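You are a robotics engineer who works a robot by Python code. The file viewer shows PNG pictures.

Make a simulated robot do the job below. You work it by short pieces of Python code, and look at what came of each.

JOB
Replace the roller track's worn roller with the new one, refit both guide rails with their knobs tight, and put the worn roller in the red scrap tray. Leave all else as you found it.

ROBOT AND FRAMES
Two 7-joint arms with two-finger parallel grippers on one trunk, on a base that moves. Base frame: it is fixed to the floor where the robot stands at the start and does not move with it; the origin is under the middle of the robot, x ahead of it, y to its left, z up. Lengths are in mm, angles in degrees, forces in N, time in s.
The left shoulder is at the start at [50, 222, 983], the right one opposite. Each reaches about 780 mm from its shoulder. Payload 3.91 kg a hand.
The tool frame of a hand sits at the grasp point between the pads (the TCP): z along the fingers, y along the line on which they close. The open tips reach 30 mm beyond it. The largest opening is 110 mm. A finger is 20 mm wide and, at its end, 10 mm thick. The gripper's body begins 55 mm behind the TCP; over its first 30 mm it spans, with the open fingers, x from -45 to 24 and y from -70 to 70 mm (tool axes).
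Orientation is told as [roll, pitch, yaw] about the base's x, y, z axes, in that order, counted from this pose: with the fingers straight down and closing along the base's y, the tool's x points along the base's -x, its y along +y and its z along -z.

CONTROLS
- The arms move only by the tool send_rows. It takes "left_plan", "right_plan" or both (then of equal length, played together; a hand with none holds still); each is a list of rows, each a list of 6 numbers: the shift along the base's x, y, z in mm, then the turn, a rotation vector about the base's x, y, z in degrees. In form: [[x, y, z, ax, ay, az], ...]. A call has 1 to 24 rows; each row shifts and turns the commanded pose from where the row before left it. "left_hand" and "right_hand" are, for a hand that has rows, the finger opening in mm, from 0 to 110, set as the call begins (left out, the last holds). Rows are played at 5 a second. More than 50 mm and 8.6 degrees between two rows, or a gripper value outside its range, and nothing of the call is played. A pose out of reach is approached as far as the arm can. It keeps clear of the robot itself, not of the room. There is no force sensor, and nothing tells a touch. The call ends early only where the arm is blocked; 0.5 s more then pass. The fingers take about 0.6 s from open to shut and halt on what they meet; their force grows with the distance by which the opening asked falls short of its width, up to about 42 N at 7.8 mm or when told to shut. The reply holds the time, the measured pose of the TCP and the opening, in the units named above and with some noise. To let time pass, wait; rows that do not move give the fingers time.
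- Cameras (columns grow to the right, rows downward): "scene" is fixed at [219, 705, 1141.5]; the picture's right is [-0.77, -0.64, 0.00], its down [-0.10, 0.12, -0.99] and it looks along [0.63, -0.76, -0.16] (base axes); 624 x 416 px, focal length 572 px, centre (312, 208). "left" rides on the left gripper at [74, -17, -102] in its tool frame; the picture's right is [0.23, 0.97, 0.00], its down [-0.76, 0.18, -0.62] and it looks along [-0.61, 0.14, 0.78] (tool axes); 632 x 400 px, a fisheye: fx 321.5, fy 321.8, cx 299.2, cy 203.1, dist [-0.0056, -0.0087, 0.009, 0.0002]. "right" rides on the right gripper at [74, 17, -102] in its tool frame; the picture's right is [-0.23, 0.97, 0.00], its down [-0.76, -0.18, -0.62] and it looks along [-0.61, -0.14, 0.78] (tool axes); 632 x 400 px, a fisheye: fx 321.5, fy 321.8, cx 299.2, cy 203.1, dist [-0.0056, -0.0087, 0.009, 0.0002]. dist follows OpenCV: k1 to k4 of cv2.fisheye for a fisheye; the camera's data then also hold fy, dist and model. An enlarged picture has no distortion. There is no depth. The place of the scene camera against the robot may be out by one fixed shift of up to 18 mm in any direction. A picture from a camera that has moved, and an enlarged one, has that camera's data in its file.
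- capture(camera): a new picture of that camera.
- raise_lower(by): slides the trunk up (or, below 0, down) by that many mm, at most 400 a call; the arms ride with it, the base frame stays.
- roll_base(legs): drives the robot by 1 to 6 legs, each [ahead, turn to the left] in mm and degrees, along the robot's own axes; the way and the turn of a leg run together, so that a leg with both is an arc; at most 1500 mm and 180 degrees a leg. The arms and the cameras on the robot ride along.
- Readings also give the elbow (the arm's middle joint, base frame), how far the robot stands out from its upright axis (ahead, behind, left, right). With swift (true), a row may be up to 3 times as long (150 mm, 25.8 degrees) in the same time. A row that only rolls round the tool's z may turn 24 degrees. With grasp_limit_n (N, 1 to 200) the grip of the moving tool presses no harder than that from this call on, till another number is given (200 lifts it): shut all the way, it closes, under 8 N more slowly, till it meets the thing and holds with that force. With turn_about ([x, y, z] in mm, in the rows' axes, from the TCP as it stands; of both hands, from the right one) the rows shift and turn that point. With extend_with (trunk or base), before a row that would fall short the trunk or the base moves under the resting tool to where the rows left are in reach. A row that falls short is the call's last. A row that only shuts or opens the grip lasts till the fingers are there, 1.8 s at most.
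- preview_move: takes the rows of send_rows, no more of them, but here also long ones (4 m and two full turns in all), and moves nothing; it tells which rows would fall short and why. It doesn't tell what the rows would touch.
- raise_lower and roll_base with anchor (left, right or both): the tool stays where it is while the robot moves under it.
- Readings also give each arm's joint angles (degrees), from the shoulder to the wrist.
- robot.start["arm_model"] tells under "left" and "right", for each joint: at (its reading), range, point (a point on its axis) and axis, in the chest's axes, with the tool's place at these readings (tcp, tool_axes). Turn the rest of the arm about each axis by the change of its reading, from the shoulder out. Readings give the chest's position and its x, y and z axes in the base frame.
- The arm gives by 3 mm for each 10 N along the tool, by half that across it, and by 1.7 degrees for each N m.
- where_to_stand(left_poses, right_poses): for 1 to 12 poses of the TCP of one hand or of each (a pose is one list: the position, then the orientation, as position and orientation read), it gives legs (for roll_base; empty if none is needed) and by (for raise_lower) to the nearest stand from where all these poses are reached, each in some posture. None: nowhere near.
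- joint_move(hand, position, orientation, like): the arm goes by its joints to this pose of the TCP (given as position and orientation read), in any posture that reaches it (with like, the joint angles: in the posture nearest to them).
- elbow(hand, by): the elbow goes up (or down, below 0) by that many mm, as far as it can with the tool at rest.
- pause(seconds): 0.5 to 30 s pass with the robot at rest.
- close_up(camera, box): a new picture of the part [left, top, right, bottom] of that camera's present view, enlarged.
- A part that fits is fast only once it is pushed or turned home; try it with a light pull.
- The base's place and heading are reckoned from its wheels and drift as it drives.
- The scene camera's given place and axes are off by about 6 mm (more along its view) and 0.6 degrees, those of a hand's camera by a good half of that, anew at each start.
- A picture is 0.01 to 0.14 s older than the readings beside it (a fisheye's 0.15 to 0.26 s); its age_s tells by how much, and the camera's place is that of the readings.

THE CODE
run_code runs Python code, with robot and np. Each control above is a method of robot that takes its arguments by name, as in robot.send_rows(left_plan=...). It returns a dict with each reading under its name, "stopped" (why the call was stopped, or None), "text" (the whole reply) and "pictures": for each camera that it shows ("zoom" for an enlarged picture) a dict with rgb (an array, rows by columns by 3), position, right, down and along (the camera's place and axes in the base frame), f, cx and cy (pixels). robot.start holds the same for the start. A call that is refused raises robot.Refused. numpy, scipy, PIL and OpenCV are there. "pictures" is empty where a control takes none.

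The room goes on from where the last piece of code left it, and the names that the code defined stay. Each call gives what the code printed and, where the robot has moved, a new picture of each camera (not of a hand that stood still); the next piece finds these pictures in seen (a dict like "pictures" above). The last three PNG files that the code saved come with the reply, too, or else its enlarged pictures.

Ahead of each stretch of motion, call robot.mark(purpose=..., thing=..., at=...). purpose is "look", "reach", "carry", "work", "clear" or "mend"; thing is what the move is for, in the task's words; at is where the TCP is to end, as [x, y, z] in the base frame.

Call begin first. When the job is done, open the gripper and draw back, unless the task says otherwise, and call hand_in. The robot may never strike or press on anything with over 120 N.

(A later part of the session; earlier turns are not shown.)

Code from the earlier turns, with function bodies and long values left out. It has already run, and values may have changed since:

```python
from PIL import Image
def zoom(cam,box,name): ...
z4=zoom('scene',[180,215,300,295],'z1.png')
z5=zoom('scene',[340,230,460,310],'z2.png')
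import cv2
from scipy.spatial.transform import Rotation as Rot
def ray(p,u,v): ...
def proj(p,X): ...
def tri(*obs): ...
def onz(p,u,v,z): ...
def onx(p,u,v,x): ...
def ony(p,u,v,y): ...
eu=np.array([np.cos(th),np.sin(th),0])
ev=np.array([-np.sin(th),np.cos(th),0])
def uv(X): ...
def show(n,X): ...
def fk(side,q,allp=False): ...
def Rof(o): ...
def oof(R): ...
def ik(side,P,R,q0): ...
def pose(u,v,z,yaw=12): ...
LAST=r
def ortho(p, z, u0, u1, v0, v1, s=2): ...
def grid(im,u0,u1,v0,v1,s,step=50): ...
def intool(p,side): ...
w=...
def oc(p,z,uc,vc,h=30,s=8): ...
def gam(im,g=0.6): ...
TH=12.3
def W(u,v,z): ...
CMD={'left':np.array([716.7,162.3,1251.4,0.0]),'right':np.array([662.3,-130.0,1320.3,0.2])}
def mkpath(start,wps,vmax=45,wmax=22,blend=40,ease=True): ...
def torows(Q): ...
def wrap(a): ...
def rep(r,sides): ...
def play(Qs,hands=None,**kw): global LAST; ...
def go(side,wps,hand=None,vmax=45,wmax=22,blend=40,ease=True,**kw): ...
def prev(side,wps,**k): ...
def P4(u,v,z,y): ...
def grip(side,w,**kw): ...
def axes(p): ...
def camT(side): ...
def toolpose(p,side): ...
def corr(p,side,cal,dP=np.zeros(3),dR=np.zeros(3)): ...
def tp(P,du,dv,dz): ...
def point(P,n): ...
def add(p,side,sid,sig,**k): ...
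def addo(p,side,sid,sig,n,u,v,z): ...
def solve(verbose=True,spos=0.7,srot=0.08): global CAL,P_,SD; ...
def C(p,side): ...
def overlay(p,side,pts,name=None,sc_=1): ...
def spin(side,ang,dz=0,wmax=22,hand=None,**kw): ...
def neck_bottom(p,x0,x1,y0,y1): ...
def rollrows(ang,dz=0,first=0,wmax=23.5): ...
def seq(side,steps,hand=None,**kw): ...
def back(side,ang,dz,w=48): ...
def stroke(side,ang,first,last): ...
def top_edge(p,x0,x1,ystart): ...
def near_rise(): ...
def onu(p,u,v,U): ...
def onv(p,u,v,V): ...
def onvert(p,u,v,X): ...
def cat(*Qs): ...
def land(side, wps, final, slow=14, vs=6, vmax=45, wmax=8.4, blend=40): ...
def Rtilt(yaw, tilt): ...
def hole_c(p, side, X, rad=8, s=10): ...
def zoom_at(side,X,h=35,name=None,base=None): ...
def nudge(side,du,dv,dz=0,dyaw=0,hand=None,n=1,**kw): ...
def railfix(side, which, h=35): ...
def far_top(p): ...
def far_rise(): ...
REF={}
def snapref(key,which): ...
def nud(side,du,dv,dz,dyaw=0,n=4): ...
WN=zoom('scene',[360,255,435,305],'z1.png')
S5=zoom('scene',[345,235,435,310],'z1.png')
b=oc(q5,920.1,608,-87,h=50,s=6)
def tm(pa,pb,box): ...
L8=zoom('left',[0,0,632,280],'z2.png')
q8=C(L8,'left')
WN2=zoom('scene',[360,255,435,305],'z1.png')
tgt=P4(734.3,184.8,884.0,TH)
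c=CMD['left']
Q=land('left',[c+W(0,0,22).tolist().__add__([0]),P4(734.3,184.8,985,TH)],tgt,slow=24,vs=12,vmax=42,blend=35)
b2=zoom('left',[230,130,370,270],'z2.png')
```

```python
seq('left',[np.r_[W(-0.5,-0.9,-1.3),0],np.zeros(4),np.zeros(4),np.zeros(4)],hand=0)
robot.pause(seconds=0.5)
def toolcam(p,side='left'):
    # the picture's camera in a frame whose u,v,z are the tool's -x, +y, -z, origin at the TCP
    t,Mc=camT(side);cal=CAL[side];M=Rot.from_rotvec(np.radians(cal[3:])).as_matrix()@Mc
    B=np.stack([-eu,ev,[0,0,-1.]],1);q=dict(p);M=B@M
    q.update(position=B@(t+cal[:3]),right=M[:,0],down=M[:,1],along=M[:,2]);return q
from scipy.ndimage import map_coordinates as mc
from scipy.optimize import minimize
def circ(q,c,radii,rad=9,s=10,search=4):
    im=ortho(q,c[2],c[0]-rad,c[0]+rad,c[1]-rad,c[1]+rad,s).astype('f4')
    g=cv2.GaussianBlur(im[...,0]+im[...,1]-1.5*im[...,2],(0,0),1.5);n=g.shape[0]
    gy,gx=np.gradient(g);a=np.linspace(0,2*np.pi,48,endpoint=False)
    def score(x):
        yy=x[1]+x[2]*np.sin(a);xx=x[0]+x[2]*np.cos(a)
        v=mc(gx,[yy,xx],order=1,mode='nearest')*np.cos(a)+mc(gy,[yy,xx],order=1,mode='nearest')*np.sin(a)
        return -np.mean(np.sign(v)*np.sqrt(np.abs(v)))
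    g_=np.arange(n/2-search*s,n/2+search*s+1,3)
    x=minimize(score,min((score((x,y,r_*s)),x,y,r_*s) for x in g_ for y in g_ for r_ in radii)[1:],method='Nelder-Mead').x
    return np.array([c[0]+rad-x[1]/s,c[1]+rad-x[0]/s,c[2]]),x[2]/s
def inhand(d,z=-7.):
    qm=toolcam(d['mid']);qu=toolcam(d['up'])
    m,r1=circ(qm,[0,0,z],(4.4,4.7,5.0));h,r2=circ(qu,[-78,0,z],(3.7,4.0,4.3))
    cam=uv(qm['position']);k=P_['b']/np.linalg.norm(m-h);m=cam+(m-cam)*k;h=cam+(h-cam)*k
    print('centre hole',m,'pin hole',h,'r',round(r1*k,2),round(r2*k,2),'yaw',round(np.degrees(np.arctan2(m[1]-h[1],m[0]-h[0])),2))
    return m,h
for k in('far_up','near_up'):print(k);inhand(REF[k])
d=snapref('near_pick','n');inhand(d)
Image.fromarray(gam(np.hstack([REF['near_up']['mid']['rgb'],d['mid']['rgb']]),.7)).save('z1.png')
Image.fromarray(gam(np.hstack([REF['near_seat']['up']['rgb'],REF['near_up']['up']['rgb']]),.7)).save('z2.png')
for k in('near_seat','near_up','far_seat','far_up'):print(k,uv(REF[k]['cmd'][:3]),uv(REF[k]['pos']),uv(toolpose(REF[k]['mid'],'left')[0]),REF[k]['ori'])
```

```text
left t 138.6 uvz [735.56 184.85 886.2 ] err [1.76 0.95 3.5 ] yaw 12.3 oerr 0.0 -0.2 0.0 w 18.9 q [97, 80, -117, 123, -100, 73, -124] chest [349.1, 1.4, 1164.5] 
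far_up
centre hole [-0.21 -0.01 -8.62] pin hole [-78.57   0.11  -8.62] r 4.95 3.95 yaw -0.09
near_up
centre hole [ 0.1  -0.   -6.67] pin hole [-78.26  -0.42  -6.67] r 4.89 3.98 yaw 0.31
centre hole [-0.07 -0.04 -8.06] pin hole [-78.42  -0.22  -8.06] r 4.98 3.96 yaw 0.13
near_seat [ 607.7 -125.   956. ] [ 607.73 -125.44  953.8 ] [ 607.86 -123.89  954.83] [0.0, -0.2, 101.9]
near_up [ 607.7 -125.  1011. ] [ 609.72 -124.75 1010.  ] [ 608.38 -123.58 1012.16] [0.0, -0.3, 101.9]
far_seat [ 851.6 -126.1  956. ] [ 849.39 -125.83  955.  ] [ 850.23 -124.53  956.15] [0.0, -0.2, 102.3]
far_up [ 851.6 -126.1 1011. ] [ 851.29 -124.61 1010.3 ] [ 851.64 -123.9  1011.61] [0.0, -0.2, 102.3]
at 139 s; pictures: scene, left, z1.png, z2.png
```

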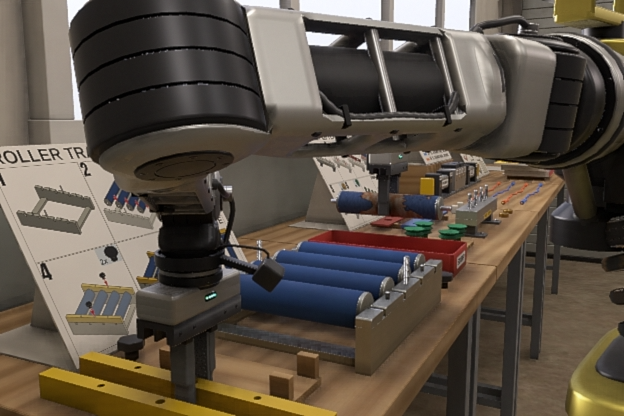

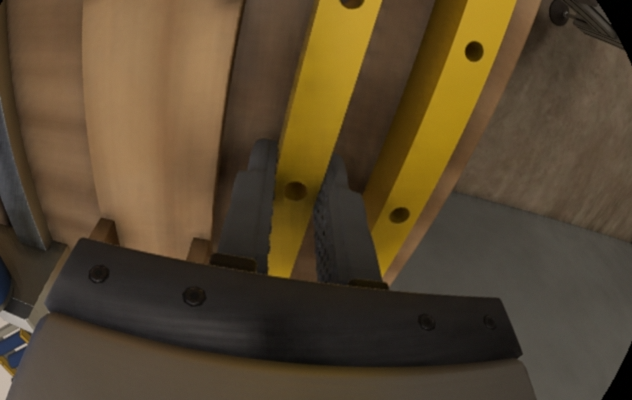

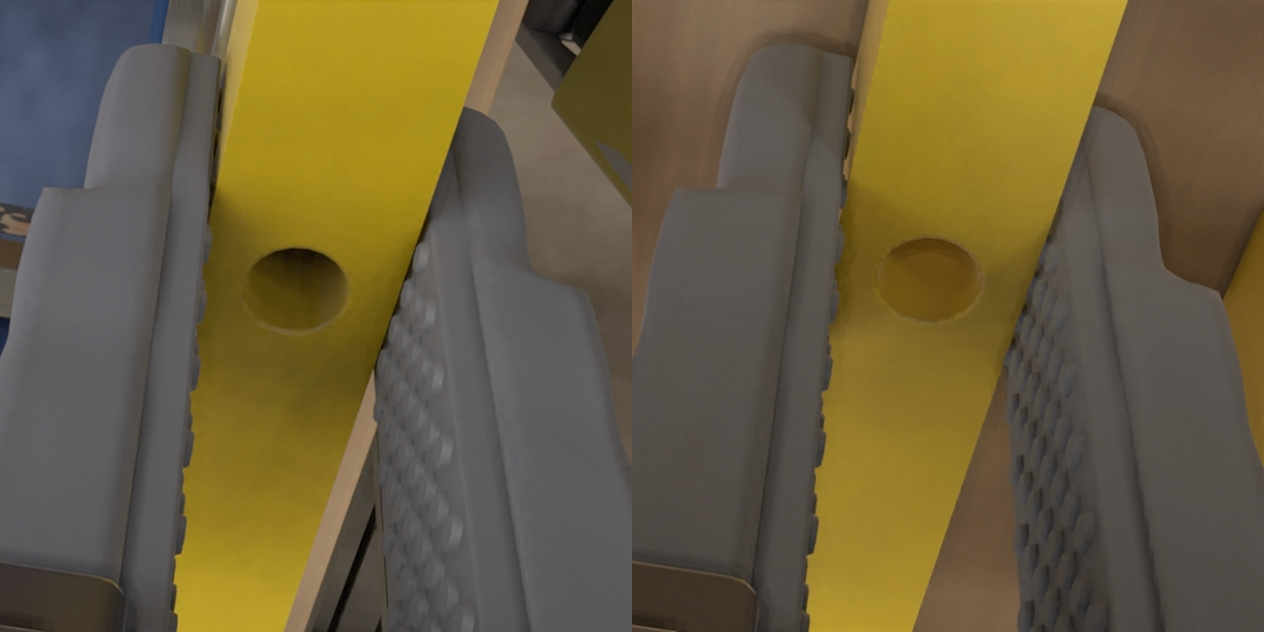

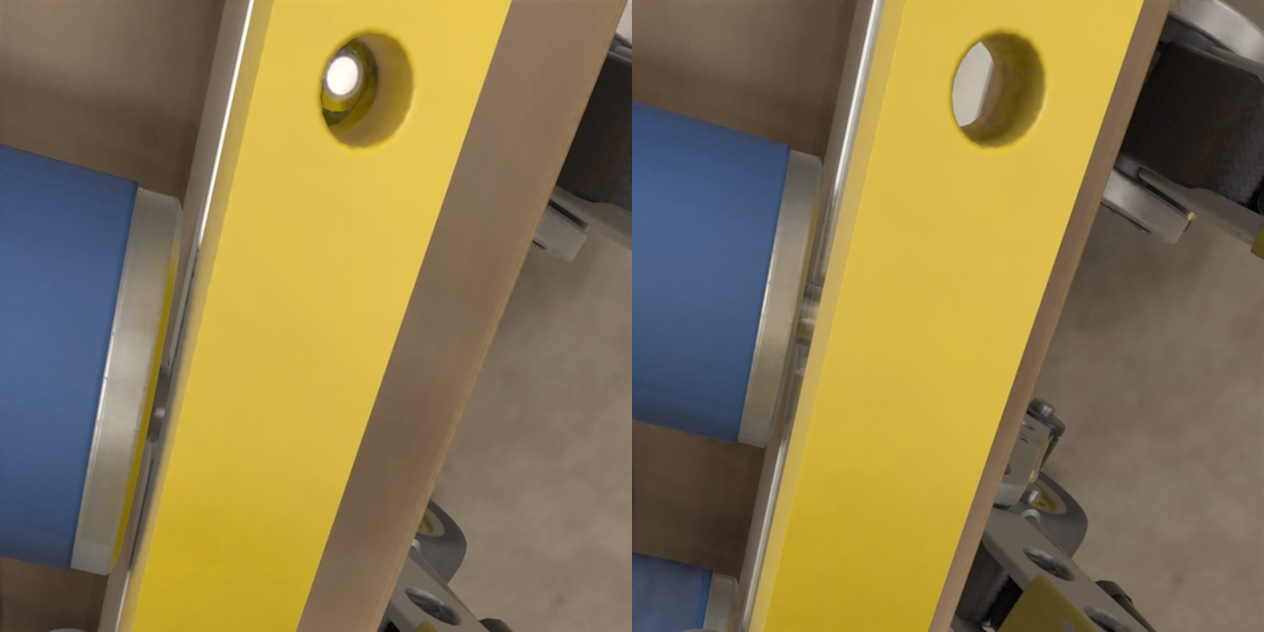

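```python
CMD['left'][:3]+=W(1.0,0.6,2.0)
tgt=P4(605.6,-125.6,1002,TH+90)
robot.mark(purpose="carry",thing="near guide rail",at=tgt[:3].tolist())
c=CMD['left']
Q0=np.array([c+[0,0,z,0] for z in(0,4,14,32)])
Q1=mkpath(Q0[-1],[P4(735,185,1005,TH),P4(700,-10,1016,TH+52),P4(605.6,-125.6,1016,TH+90),tgt],vmax=32,wmax=6.5,blend=45)
Q=cat(Q0,Q1);print(len(Q)-1)
for q in Q:print(uv(q[:3]).round(0),round(q[3]),end=';')
print(robot.preview_move(left_plan=torows(Q)[:24])['text'])
play({'left':Q})
robot.pause(seconds=0.5)
d=snapref('near_h1','n');inhand(d)
print(uv(toolpose(d['mid'],'left')[0]))
Image.fromarray(d['sc']['rgb']).save('z1.png')
Image.fromarray(gam(np.hstack([REF['near_up']['up']['rgb'],d['up']['rgb']]),.7)).save('z2.png')
```

```text
21
[735. 185. 885.] 12;[735. 185. 889.] 12;[735. 185. 899.] 12;[735. 185. 917.] 12;[735. 185. 932.] 12;[735. 185. 963.] 12;[733. 176. 993.] 15;[ 729.  152. 1006.] 21;[ 725.  129. 1008.] 27;[ 721.  105. 1010.] 34;[ 716.   81. 1011.] 40;[ 712.   57. 1012.] 46;[ 708.   34. 1014.] 53;[ 702.   11. 1015.] 59;[ 693.  -11. 1015.] 65;[ 681.  -32. 1016.] 72;[ 666.  -52. 1016.] 78;[ 650.  -71. 1016.] 84;[ 635.  -90. 1016.] 91;[ 619. -109. 1015.] 97;[ 607. -124. 1012.] 102;[ 606. -126. 1002.] 102;every row is in reach
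left t 143.7 uvz [ 604.04 -124.03 1001.3 ] err [-1.56  1.57 -0.7 ] yaw 102.3 oerr -0.2 -0.2 -0.4 w 18.9 q [115, 14, -104, 124, -73, 71, 27] chest [349.6, -0.6, 1160.0] 
centre hole [-0.09 -0.21 -7.64] pin hole [-78.44  -0.33  -7.64] r 5.05 3.99 yaw 0.09
[ 605.21 -122.39 1002.02]
at 144 s; pictures: scene, left, z1.png, z2.png
```

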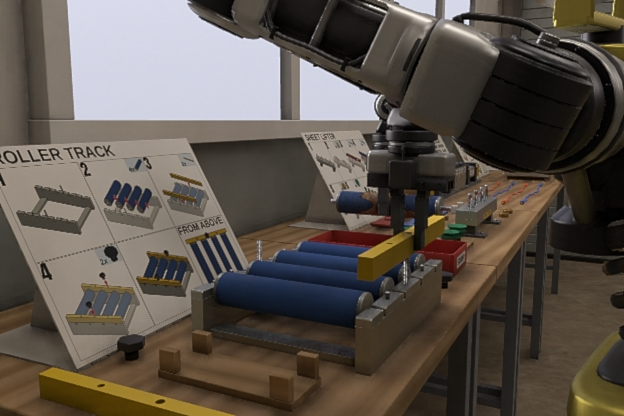

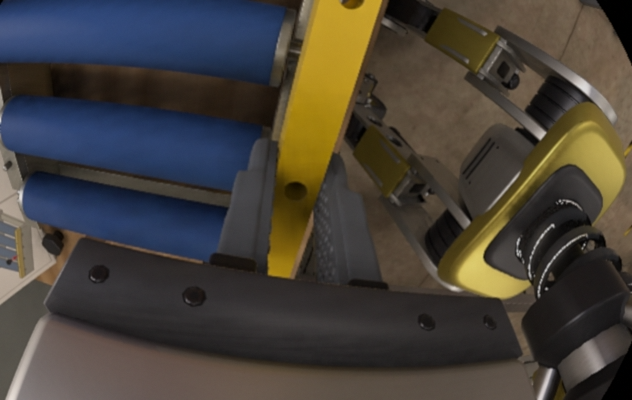

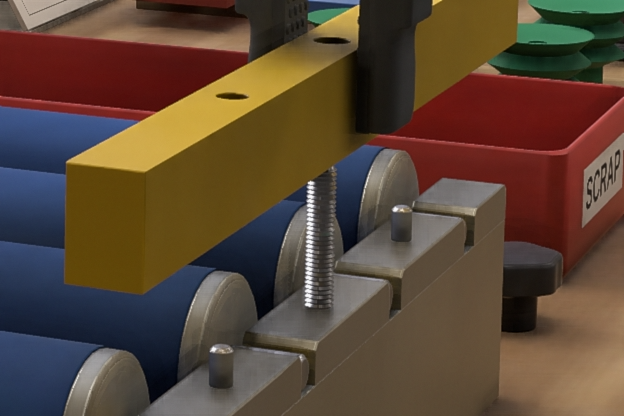

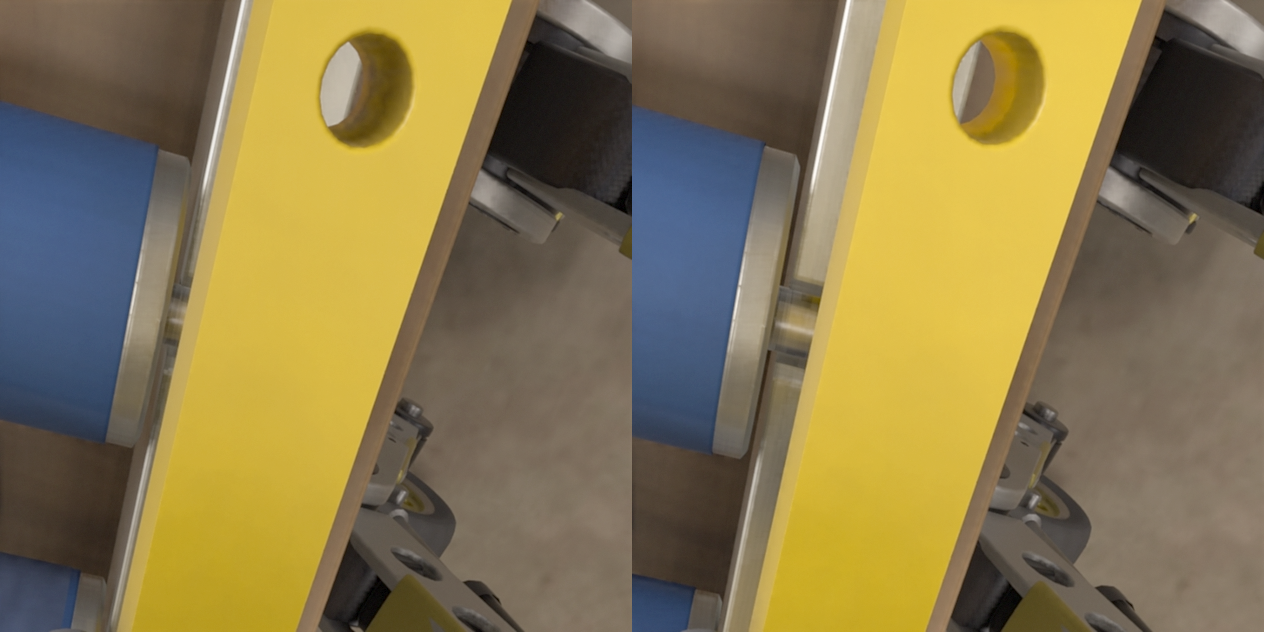

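```python
def plateview(d,U,name=None):
    q=C(d['up'],'left');im=ortho(q,920.1,U-25,U+25,-215,-135,12).copy()
    hand=uv(toolpose(d['up'],'left')[0])
    for V in range(-210,-135,5):
        x=int((-135-V)*12);cv2.line(im,(x,0),(x,14),(255,255,255),1);cv2.putText(im,str(V),(x-18,28),0,.4,(255,255,255),1)
    for u_ in range(int(U-25)//5*5+5,int(U+25),5):
        y=int((U+25-u_)*12);cv2.line(im,(0,y),(14,y),(255,255,255),1);cv2.putText(im,str(u_),(16,y+4),0,.4,(255,255,255),1)
    print('hand',hand)
    return gam(im,.75)
Image.fromarray(plateview(d,610)).save('z1.png')
s=C(d['sc'],'scene')
for V0 in(-125.6,-124,-122.4):
    print(V0,'h1',uv(onv(s,232,96,V0+78.35)),'c',uv(onv(s,332,41,V0)),'top out',uv(onv(s,146,171,V0+160.24)),'top in',uv(onv(s,67,161,V0+160.24)),'bot out',uv(onv(s,141,294,V0+160.24)))
print('slots from scene',[uv(onz(C(S5,'scene'),*x,920.1)) for x in((402,270),(298,355),(490,199))])
sA=zoom('scene',[345,235,415,282],'z2.png');sB=zoom('scene',[385,205,455,252],'z3.png')
```

```text
hand [ 605.21 -122.39 1002.02]
-125.6 h1 [604.31 -47.25 993.87] c [ 603.59 -125.6   993.86] top out [595.43  34.64 993.75] top in [614.21  34.64 993.99] bot out [596.18  34.64 965.7 ]
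-124 h1 [603.76 -45.65 994.24] c [ 603.09 -124.    994.18] top out [594.83  36.24 994.16] top in [613.55  36.24 994.4 ] bot out [595.57  36.24 966.19]
-122.4 h1 [603.2  -44.05 994.6 ] c [ 602.6  -122.4   994.51] top out [594.22  37.84 994.58] top in [612.89  37.84 994.81] bot out [594.96  37.84 966.67]
slots from scene [array([ 605.75, -126.03,  920.1 ]), array([605.7 , -47.05, 920.1 ]), array([ 605.53, -204.47,  920.1 ])]
at 144 s; pictures: z1.png, z2.png, z3.png
```

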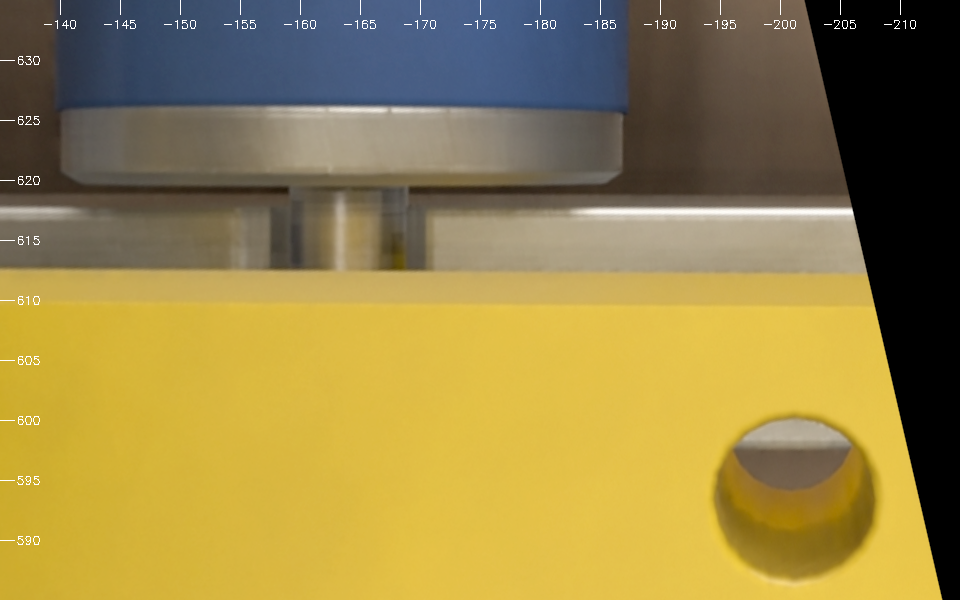

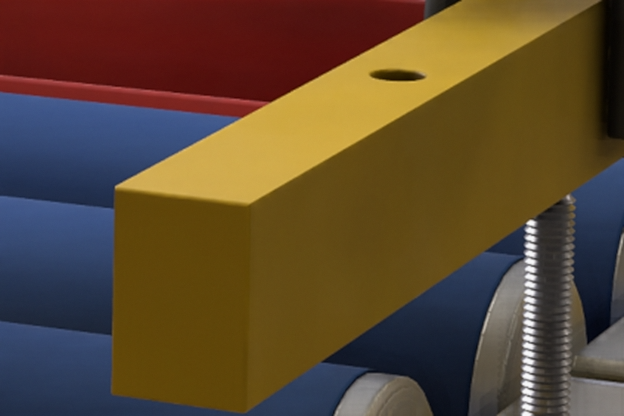

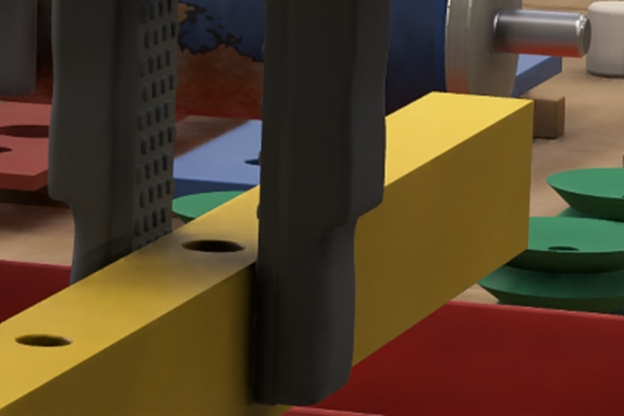

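```python
s=C(sA,'scene')
for n,x in dict(to=(250,206),bo=(248,412),ti=(115,187),bi=(111,396)).items():print(n,uv(onv(s,*x,-123.2+160.24)))
s=C(sB,'scene');print('far end',uv(onv(s,532,100,-123.2-160.24)),uv(onv(s,433,92,-123.2-160.24)))
nudge('left',2.3,-2.4,-2.0,n=1)
robot.pause(seconds=0.5)
d=snapref('near_h2','n')
Image.fromarray(plateview(d,610)).save('z1.png')
sA2=zoom('scene',[345,238,415,285],'z2.png')
dd,sc_=tm(sA,sA2,(90,165,280,300));print(dd,sc_)
s=C(sA2,'scene')
print('top out',uv(onv(s,250+dd[0],206+dd[1],-125.6+160.24)),'top in',uv(onv(s,115+dd[0],187+dd[1],-125.6+160.24)),uv(point(P_,'no1')),uv(point(P_,'ni1')))
```

```text
to [594.61  37.04 993.9 ]
bo [594.46  37.04 966.52]
ti [613.39  37.04 994.39]
bi [613.64  37.04 966.21]
far end [ 592.56 -283.44  994.52] [ 611.08 -283.44  994.64]
left t 144.8 uvz [ 607.48 -127.03  999.3 ] err [-0.42  0.97 -0.7 ] yaw 102.3 oerr -0.3 -0.2 -0.5 w 18.9 q [115, 14, -104, 124, -74, 71, 26] chest [349.4, -0.8, 1160.0] 
hand [ 607.19 -126.55 1000.85]
[ -8.56 -20.57] 0.9923626780509949
top out [596.69  34.64 992.36] top in [615.58  34.64 992.84] [596.42  34.79 948.1 ] [615.36  34.74 948.1 ]
at 145 s; pictures: scene, left, z1.png, z2.png
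```

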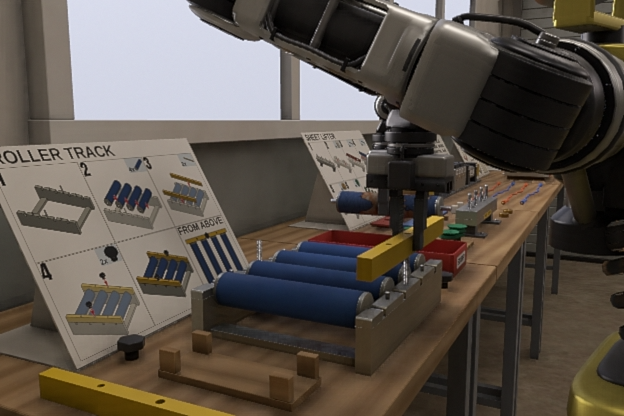

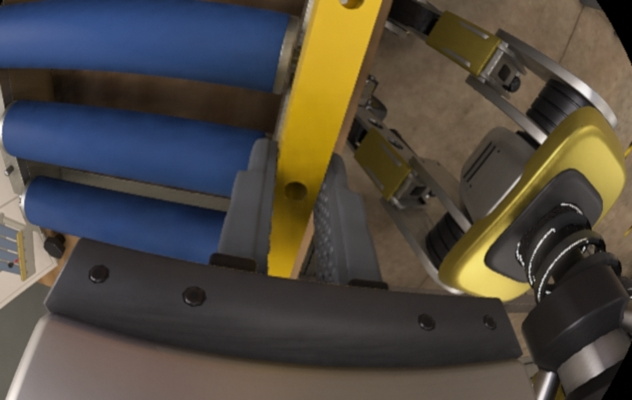

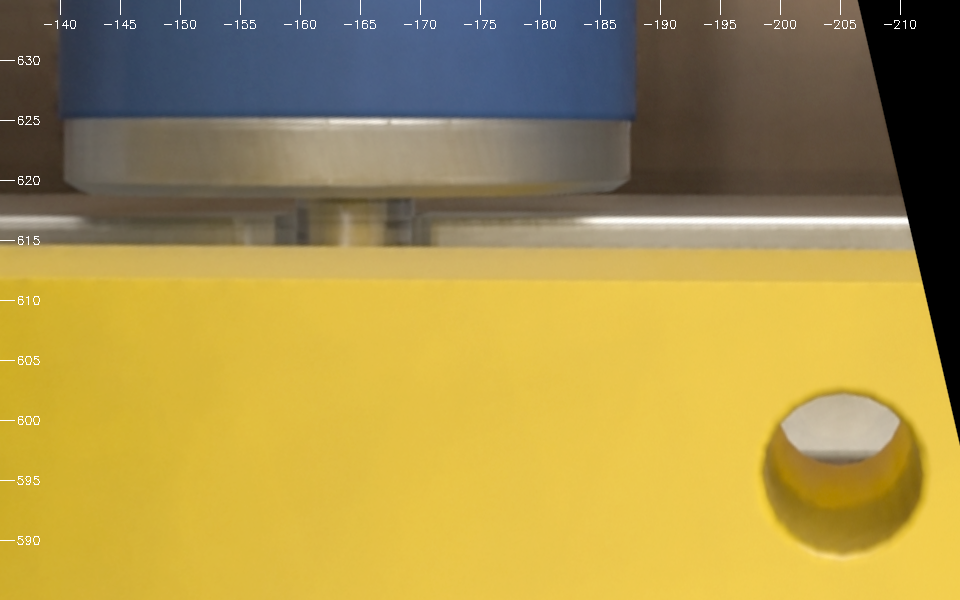

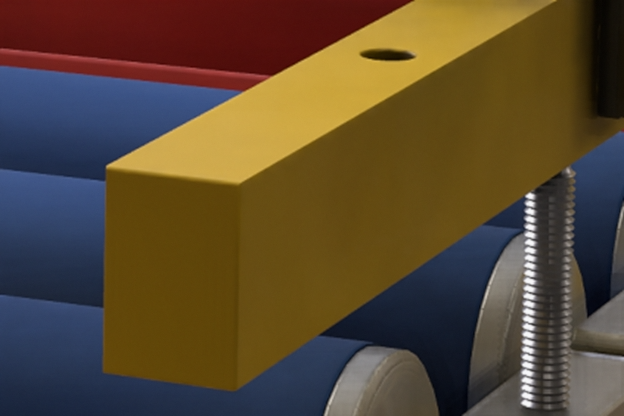

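```python
seq('left',[np.r_[W(-0.2,0.9,-1.5),0.25],[0,0,-2.5,0],[0,0,-3,0],[0,0,-3,0],[0,0,0,0]])
robot.pause(seconds=0.5)
d=snapref('near_h3','n');inhand(d)
Image.fromarray(plateview(d,610)).save('z1.png')
sA3=zoom('scene',[345,243,415,290],'z2.png')
dd,sc_=tm(sA,sA3,(90,165,280,300));print(dd,sc_)
s=C(sA3,'scene')
print('top out',uv(onv(s,250+dd[0],206+dd[1],-125.6+160.24)))
```

```text
left t 146.4 uvz [ 606.8  -126.88  988.7 ] err [-0.9   0.22 -1.3 ] yaw 102.6 oerr -0.4 -0.4 -0.25 w 18.9 q [114, 13, -106, 124, -76, 70, 27] chest [348.9, -0.0, 1161.8] 
centre hole [-0.1  -0.02 -7.88] pin hole [-78.46  -0.22  -7.88] r 4.9 4.02 yaw 0.15
hand [ 607.5  -125.63  989.34]
[-8.49 19.58] 0.9750467538833618
top out [596.51  34.64 981.13]
at 147 s; pictures: scene, left, z1.png, z2.png
```

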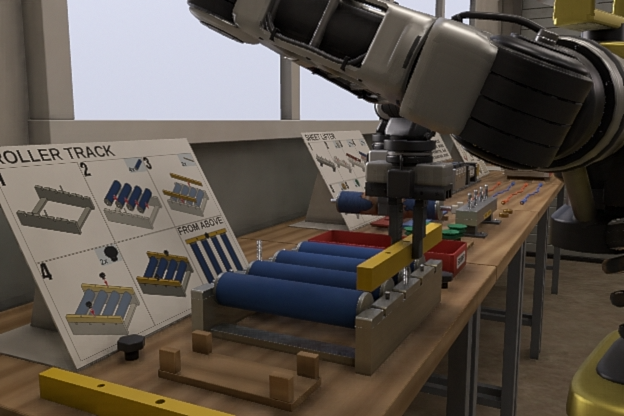

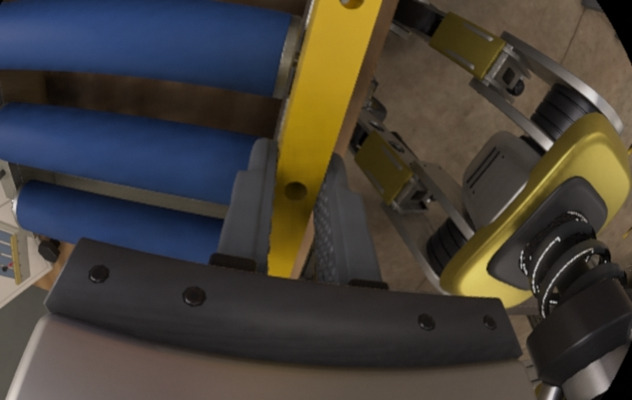

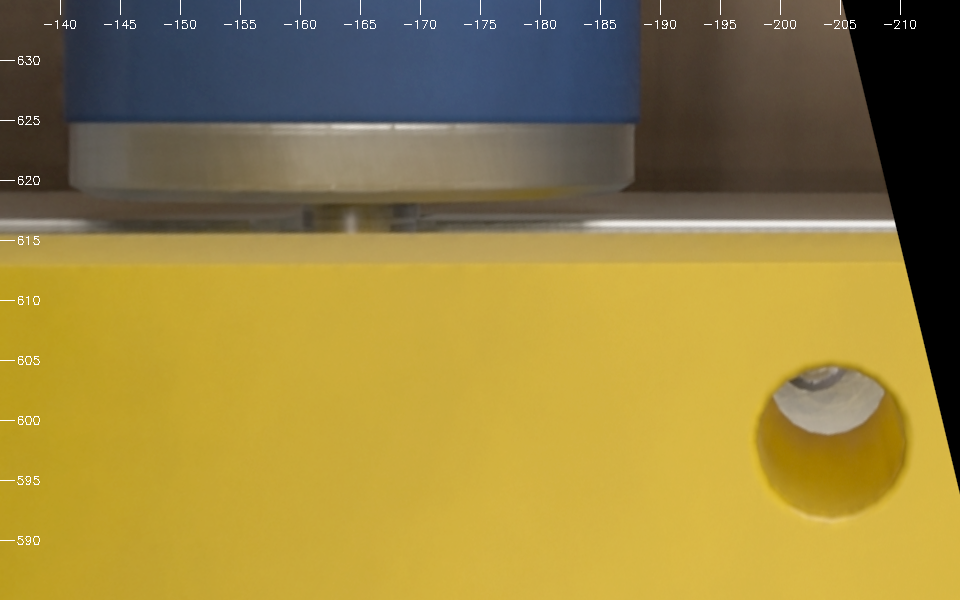

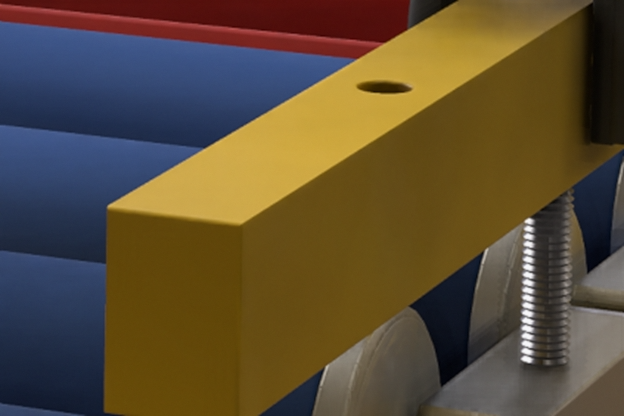

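```python
robot.mark(purpose="carry",thing="near guide rail",at=(CMD['left'][:3]+[0,0,-34]).tolist())
seq('left',[[0,0,-z,0] for z in(4,7,6,4,3,3,3,2.5,1.5,0)])
robot.pause(seconds=0.5)
d=snapref('near_in','n');inhand(d)
Image.fromarray(gam(np.hstack([d['mid']['rgb'],d['up']['rgb']]),.7)).save('z1.png')
z5b=zoom('scene',[340,230,460,310],'z2.png')
Image.fromarray(np.vstack([z5['rgb'],z5b['rgb']])).save('z2.png')
print(tm(z5,z5b,(70,310,200,400)),tm(z5,z5b,(505,55,550,150)))
```

```text
left t 149.0 uvz [ 606.81 -127.29  955.1 ] err [-0.89 -0.19 -0.9 ] yaw 102.6 oerr -0.3 -0.4 -0.25 w 18.9 q [110, 11, -110, 124, -81, 67, 29] chest [348.6, 0.3, 1161.8] 
centre hole [-0.06 -0.05 -8.02] pin hole [-78.41  -0.2   -8.02] r 4.89 3.97 yaw 0.11
(array([ 0.09, -1.04], dtype=float32), 0.9875274896621704) (array([-2.62, -0.83], dtype=float32), 0.9815758466720581)
at 150 s; pictures: scene, left, z1.png, z2.png
```

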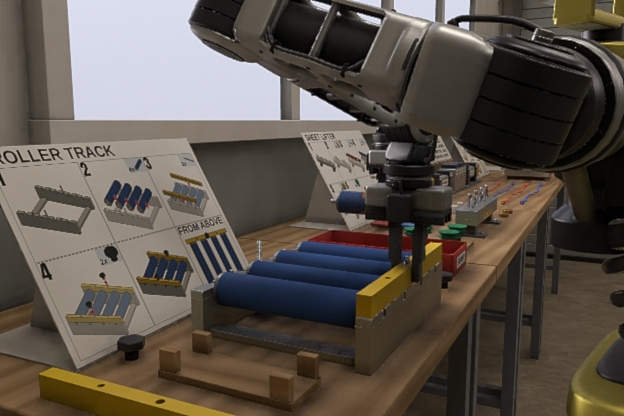

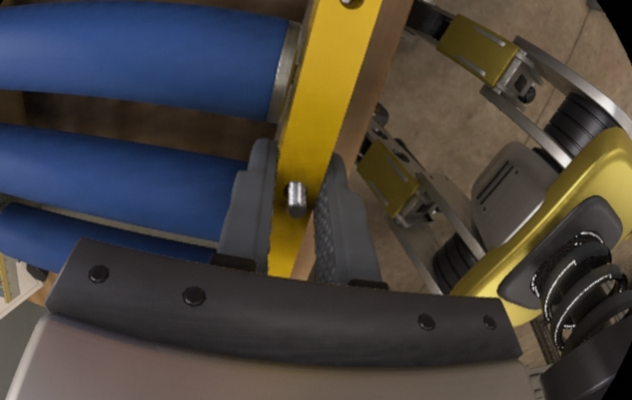

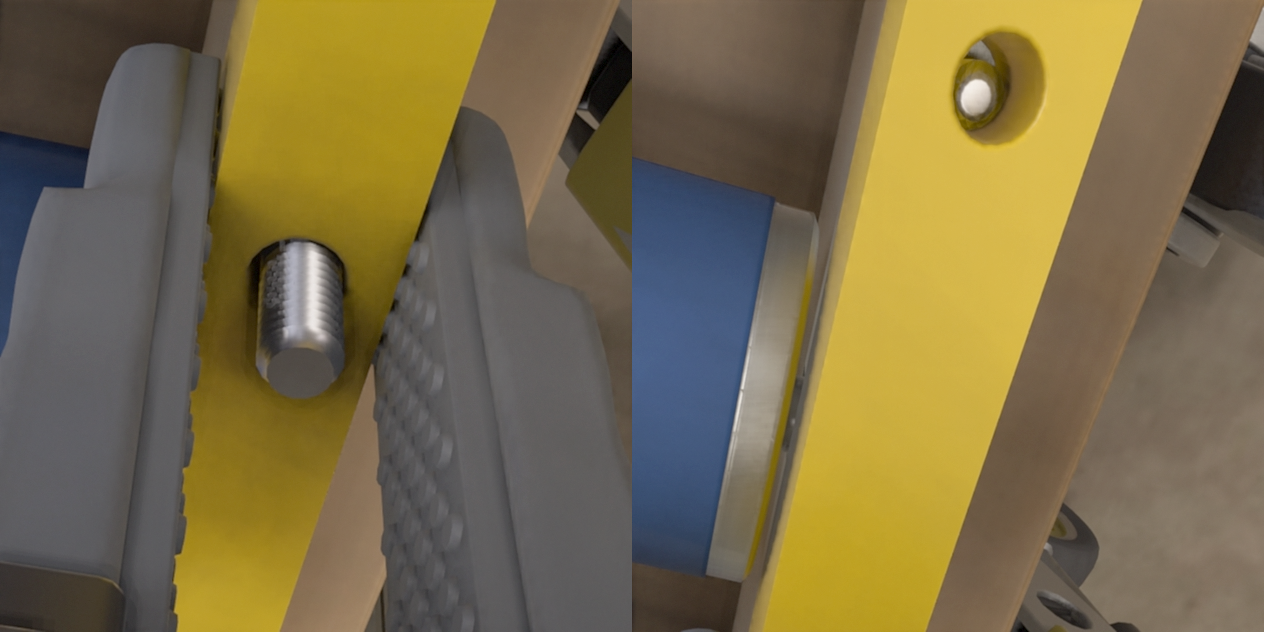

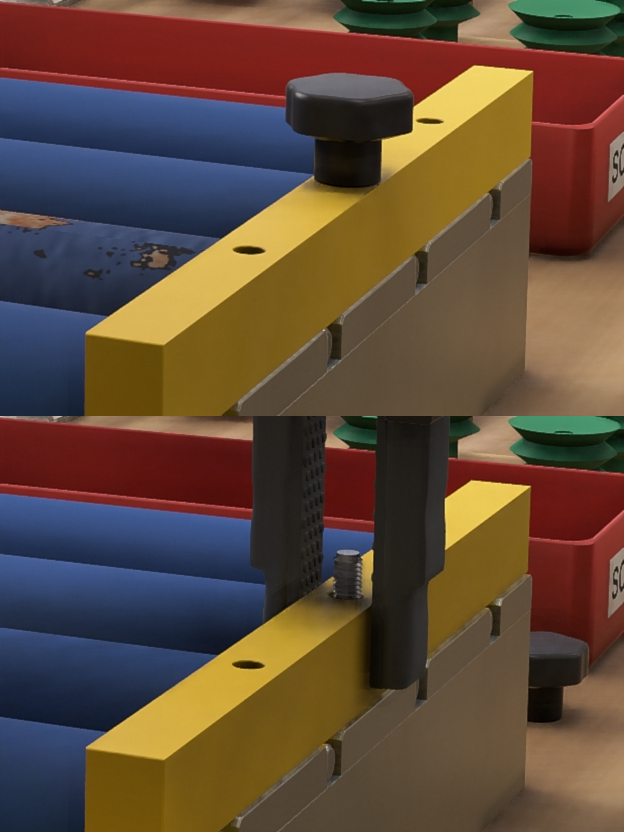

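```python
seq('left',[np.r_[W(-0.2,0.7,-1.5),-0.1],[0,0,0,0]])
z5b=zoom('scene',[340,230,460,310],'z2.png');print(tm(z5,z5b,(70,310,200,400)),tm(z5,z5b,(505,55,550,150)))
NEARC=CMD['left'].copy();print(uv(NEARC[:3]))
robot.mark(purpose="clear",thing="near guide rail",at=(CMD['left'][:3]+[0,0,40]).tolist())
c=CMD['left']
Q0=np.array([c+[0,0,z,0] for z in(0,0,8,26)])
tgt=P4(738.7,233.3,884.6,TH+1.1)
Q1=land('left',[],tgt) 
Q1=mkpath(Q0[-1],[c+[0,0,55,0],P4(738.7,233.3,985,TH+1.1),tgt+[0,0,30,0]],vmax=45,wmax=8.4,blend=35)
Q2=np.linspace(tgt+[0,0,30,0],tgt,4)
play({'left':Q0},{'left':33})
robot.mark(purpose="reach",thing="far guide rail",at=tgt[:3].tolist())
play({'left':cat(Q1,Q2)})
robot.pause(seconds=0.5)
d=snapref('far_pre','f');inhand(d)
z5b=zoom('scene',[340,230,460,310],'z2.png');print(tm(z5,z5b,(70,310,200,400)),tm(z5,z5b,(505,55,550,150)))
Image.fromarray(gam(np.hstack([d['mid']['rgb'],d['up']['rgb']]),.7)).save('z1.png')
```

```text
left t 150.0 uvz [ 606.81 -127.29  955.1 ] err [-0.69 -0.89  0.6 ] yaw 102.4 oerr -0.3 -0.4 -0.15 w 18.9 q [110, 11, -110, 124, -81, 67, 29] chest [348.7, 0.2, 1161.8] 
(array([ 0.21, -0.97], dtype=float32), 0.981905996799469) (array([-2.55, -0.83], dtype=float32), 0.9818011522293091)
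[ 607.5 -126.4  954.5]
left t 151.3 uvz [ 606.68 -126.96  979.4 ] err [-0.82 -0.56 -1.1 ] yaw 102.4 oerr -0.3 -0.4 -0.15 w 32.5 q [112, 13, -107, 124, -77, 69, 28] chest [349.0, -0.0, 1161.8] 
left t 155.2 uvz [738.56 232.4  882.2 ] err [-0.14 -0.9  -2.4 ] yaw 13.4 oerr -0.2 -0.1 -0.2 w 32.5 q [100, 87, -119, 119, -99, 73, -134] chest [348.0, 0.9, 1162.8] 
centre hole [-1.19  0.97 -5.79] pin hole [-79.54   0.76  -5.79] r 4.9 3.96 yaw 0.16
(array([-0.02, -1.09], dtype=float32), 0.9958838224411011) (array([-2.82, -0.83], dtype=float32), 0.985575258731842)
at 156 s; pictures: scene, left, z2.png, z1.png
```

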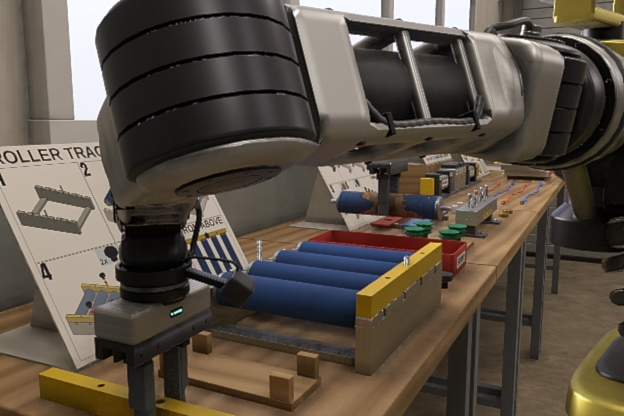

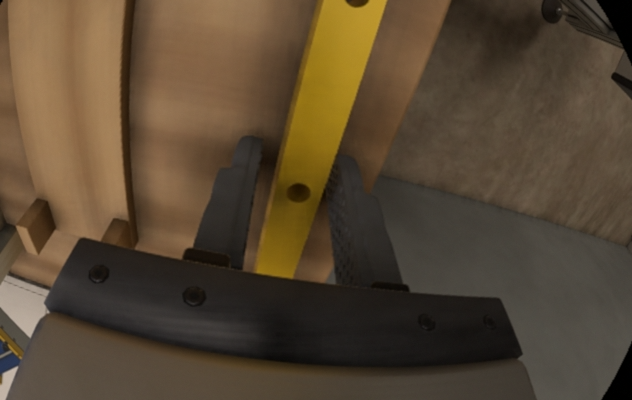

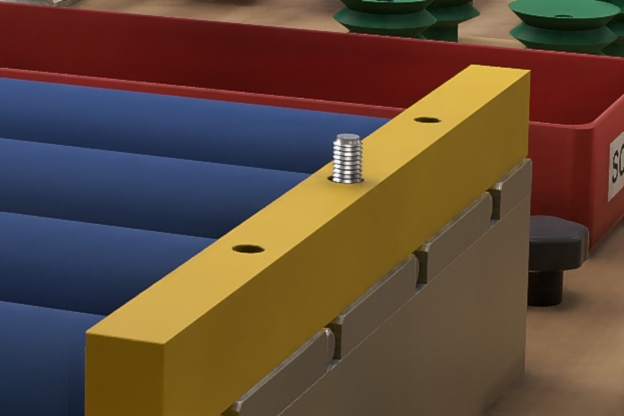

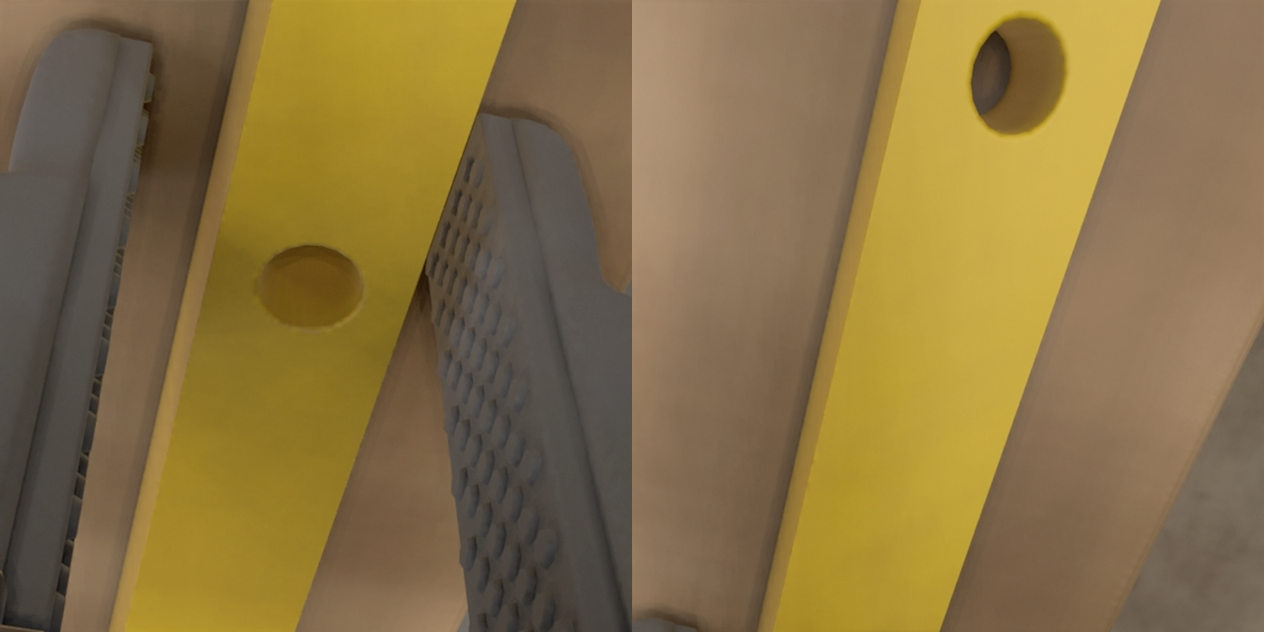

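```python
seq('left',[np.r_[W(-1.2,1.0,0.6),0],np.zeros(4),np.zeros(4),np.zeros(4)],hand=0)
d=snapref('far_pick','f');m,h=inhand(d)
assert 17<LAST['left_width']<20.5
tgt=P4(850.9,-126.0,960.3+6+28-m[2]+1.0,TH+90)
robot.mark(purpose="carry",thing="far guide rail",at=tgt[:3].tolist())
c=CMD['left']
Q0=np.array([c+[0,0,z,0] for z in(0,4,14,32)])
Q1=mkpath(Q0[-1],[P4(738,234,1005,TH+1),P4(790,40,1016,TH+50),P4(850.9,-126,1016,TH+90),tgt],vmax=32,wmax=6.5,blend=45)
Q=cat(Q0,Q1);print(len(Q)-1)
t_=robot.preview_move(left_plan=torows(Q)[:24])['text'];print(t_);assert 'every row' in t_
play({'left':Q})
robot.pause(seconds=0.5)
d=snapref('far_h1','f');inhand(d)
Image.fromarray(plateview(d,855)).save('z1.png')
fA=zoom('scene',[180,225,250,272],'z2.png');fB=zoom('scene',[240,200,315,250],'z3.png')
```

```text
left t 156.5 uvz [736.84 233.9  885.1 ] err [-0.66 -0.4  -0.1 ] yaw 13.4 oerr -0.2 -0.1 -0.1 w 18.7 q [100, 88, -119, 120, -99, 73, -134] chest [348.1, 1.0, 1162.8] 
centre hole [-0.92 -0.3  -5.64] pin hole [-79.27  -0.35  -5.64] r 5.1 3.95 yaw 0.04
21
every row is in reach
left t 161.3 uvz [ 851.21 -125.92  997.6 ] err [ 0.31  0.08 -3.34] yaw 102.3 oerr 0.0 -0.1 -0.3 w 18.7 q [105, 15, -109, 75, -72, 80, -22] chest [348.1, 0.8, 1162.4] 
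centre hole [-0.81 -0.05 -5.67] pin hole [-79.16  -0.33  -5.67] r 4.98 3.97 yaw 0.21
hand [ 851.49 -126.74  998.17]
at 162 s; pictures: scene, left, z1.png, z2.png, z3.png
```

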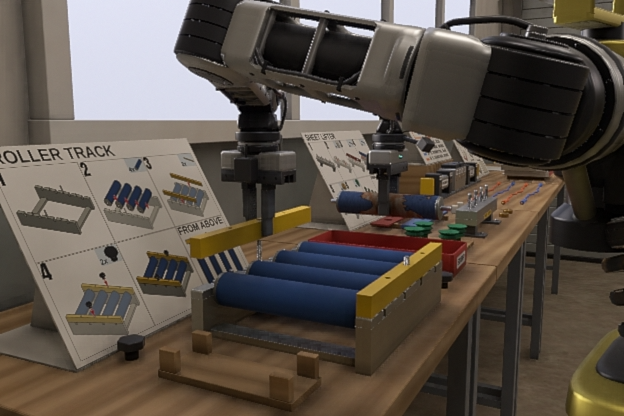

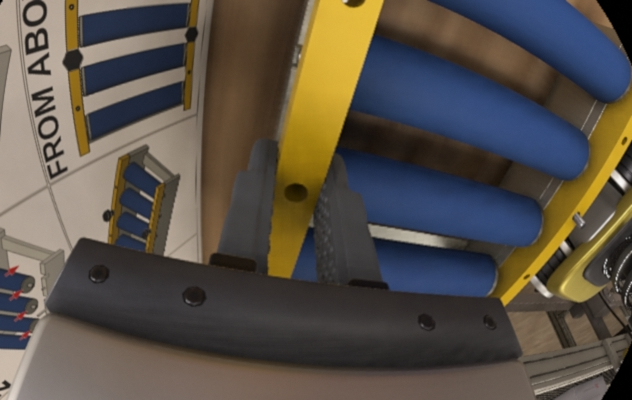

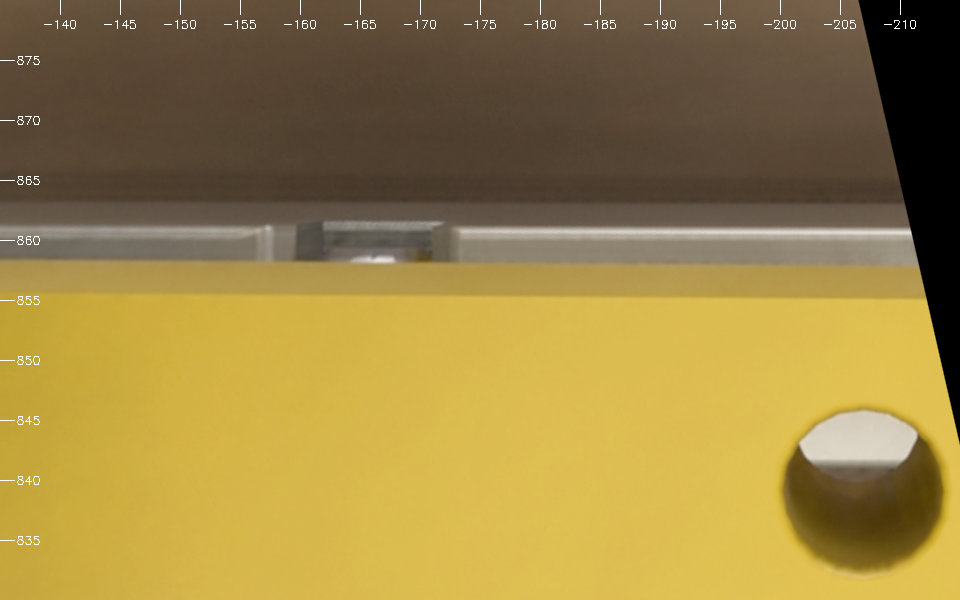

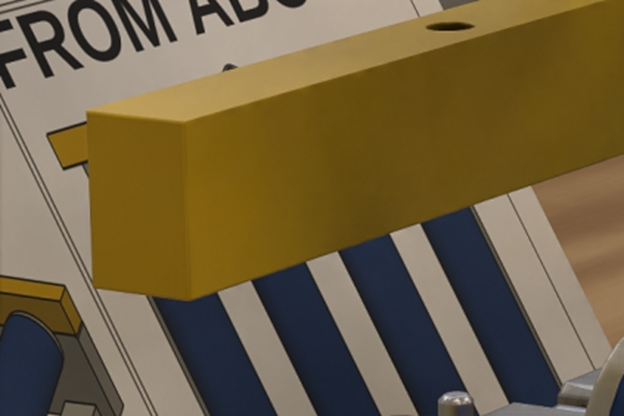

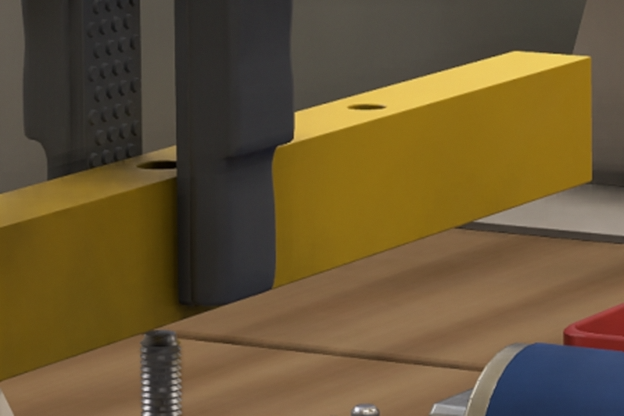

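```python
V0=-126.08-0.6
s=C(fA,'scene');s2=C(fB,'scene')
print('fo1',uv(onv(s,87,111,V0+160.24)),uv(point(P_,'fo1')))
print('fi1',uv(onv(s,186,122,V0+160.24)),uv(point(P_,'fi1')))
print('fh1',uv(onv(s,450,26,V0+78.35)),uv(point(P_,'fh1')),'pin',uv(onv(s,456,397,-126.08+78.35)))
print('fh2',uv(onv(s2,366,107,V0-78.35)),uv(point(P_,'fh2')),'pin',uv(onv(s2,366,409,-126.08-78.35)))
print('fi2',uv(onv(s2,591,56,V0-160.24)),uv(point(P_,'fi2')))
print('stud',uv(onv(s2,160,335,-126.08)),'hole',uv(onv(s2,160,165,V0)))
```

```text
fo1 [860.81  33.56 992.83] [860.54  34.13 948.1 ]
fi1 [841.93  33.56 992.88] [841.6   34.18 948.1 ]
fh1 [850.95 -48.33 993.08] [850.86 -47.73 948.1 ] pin [851.08 -47.73 929.65]
fh2 [ 850.02 -205.03  993.02] [ 850.48 -204.44  948.1 ] pin [ 850.33 -204.43  929.44]
fi2 [ 839.83 -286.92  993.29] [ 840.8 -286.3  948.1]
stud [ 850.85 -126.08  959.89] hole [ 850.62 -126.68  993.04]
at 162 s; pictures: none, as the robot has not moved
```

```python
robot.mark(purpose="carry",thing="far guide rail",at=(CMD['left'][:3]+[0,0,-45]).tolist())
seq('left',[np.r_[W(0,0.5,-2),0.2],[0,0,-3,0],[0,0,-3,0],[0,0,-3,0],[0,0,0,0]])
fA2=zoom('scene',[180,230,250,277],'z2.png');dd,sc_=tm(fA,fA2,(100,90,230,280));print(dd,sc_)
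X=uv(onv(C(fA2,'scene'),186+dd[0],122+dd[1],-126.08+160.24));print('fi1',X)
fB2=zoom('scene',[240,205,315,255],'z3.png');dd,sc_=tm(fB,fB2,(500,40,600,120));X2=uv(onv(C(fB2,'scene'),591+dd[0],56+dd[1],-126.08-160.24));print('fi2',X2,sc_)
assert X[2]<984 and X2[2]<984 and abs(X[0]-841.6)<1.5 and abs(X2[0]-840.8)<1.5
dz=(X[2]+X2[2])/2-948.1+1.0
w=np.array([4,7,6,4,3,3,3,2.5,1.5]);w=w/w.sum()*dz
seq('left',[[0,0,-z,0] for z in w]+[[0,0,0,0]])
robot.pause(seconds=0.5)
d=snapref('far_in','f');inhand(d)
Image.fromarray(gam(np.hstack([d['mid']['rgb'],d['up']['rgb']]),.7)).save('z1.png')
z4b=zoom('scene',[180,215,300,295],'z2.png')
Image.fromarray(np.vstack([z4['rgb'],z4b['rgb']])).save('z2.png')
print(tm(z4,z4b,(45,275,130,400)))
```

```text
left t 162.9 uvz [ 849.45 -125.54  986.1 ] err [-1.45 -0.04 -3.84] yaw 102.5 oerr 0.1 -0.1 -0.3 w 18.7 q [104, 15, -109, 75, -73, 79, -22] chest [348.2, 0.9, 1162.4] 
[25.15 27.73] 0.8833984136581421
fi1 [837.14  34.16 982.33]
fi2 [ 839.97 -286.32  982.68] 0.9785325527191162
Traceback (most recent call last):
  File "code76", line 6, in <module>
    assert X[2]<984 and X2[2]<984 and abs(X[0]-841.6)<1.5 and abs(X2[0]-840.8)<1.5
           ^^^^^^^^^^^^^^^^^^^^^^^^^^^^^^^^^^^^^^^^^^^^^^^^^^^^^^^^^^^^^^^^^^^^^^^
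AssertionError
at 163 s; pictures: scene, left, z2.png, z3.png
```

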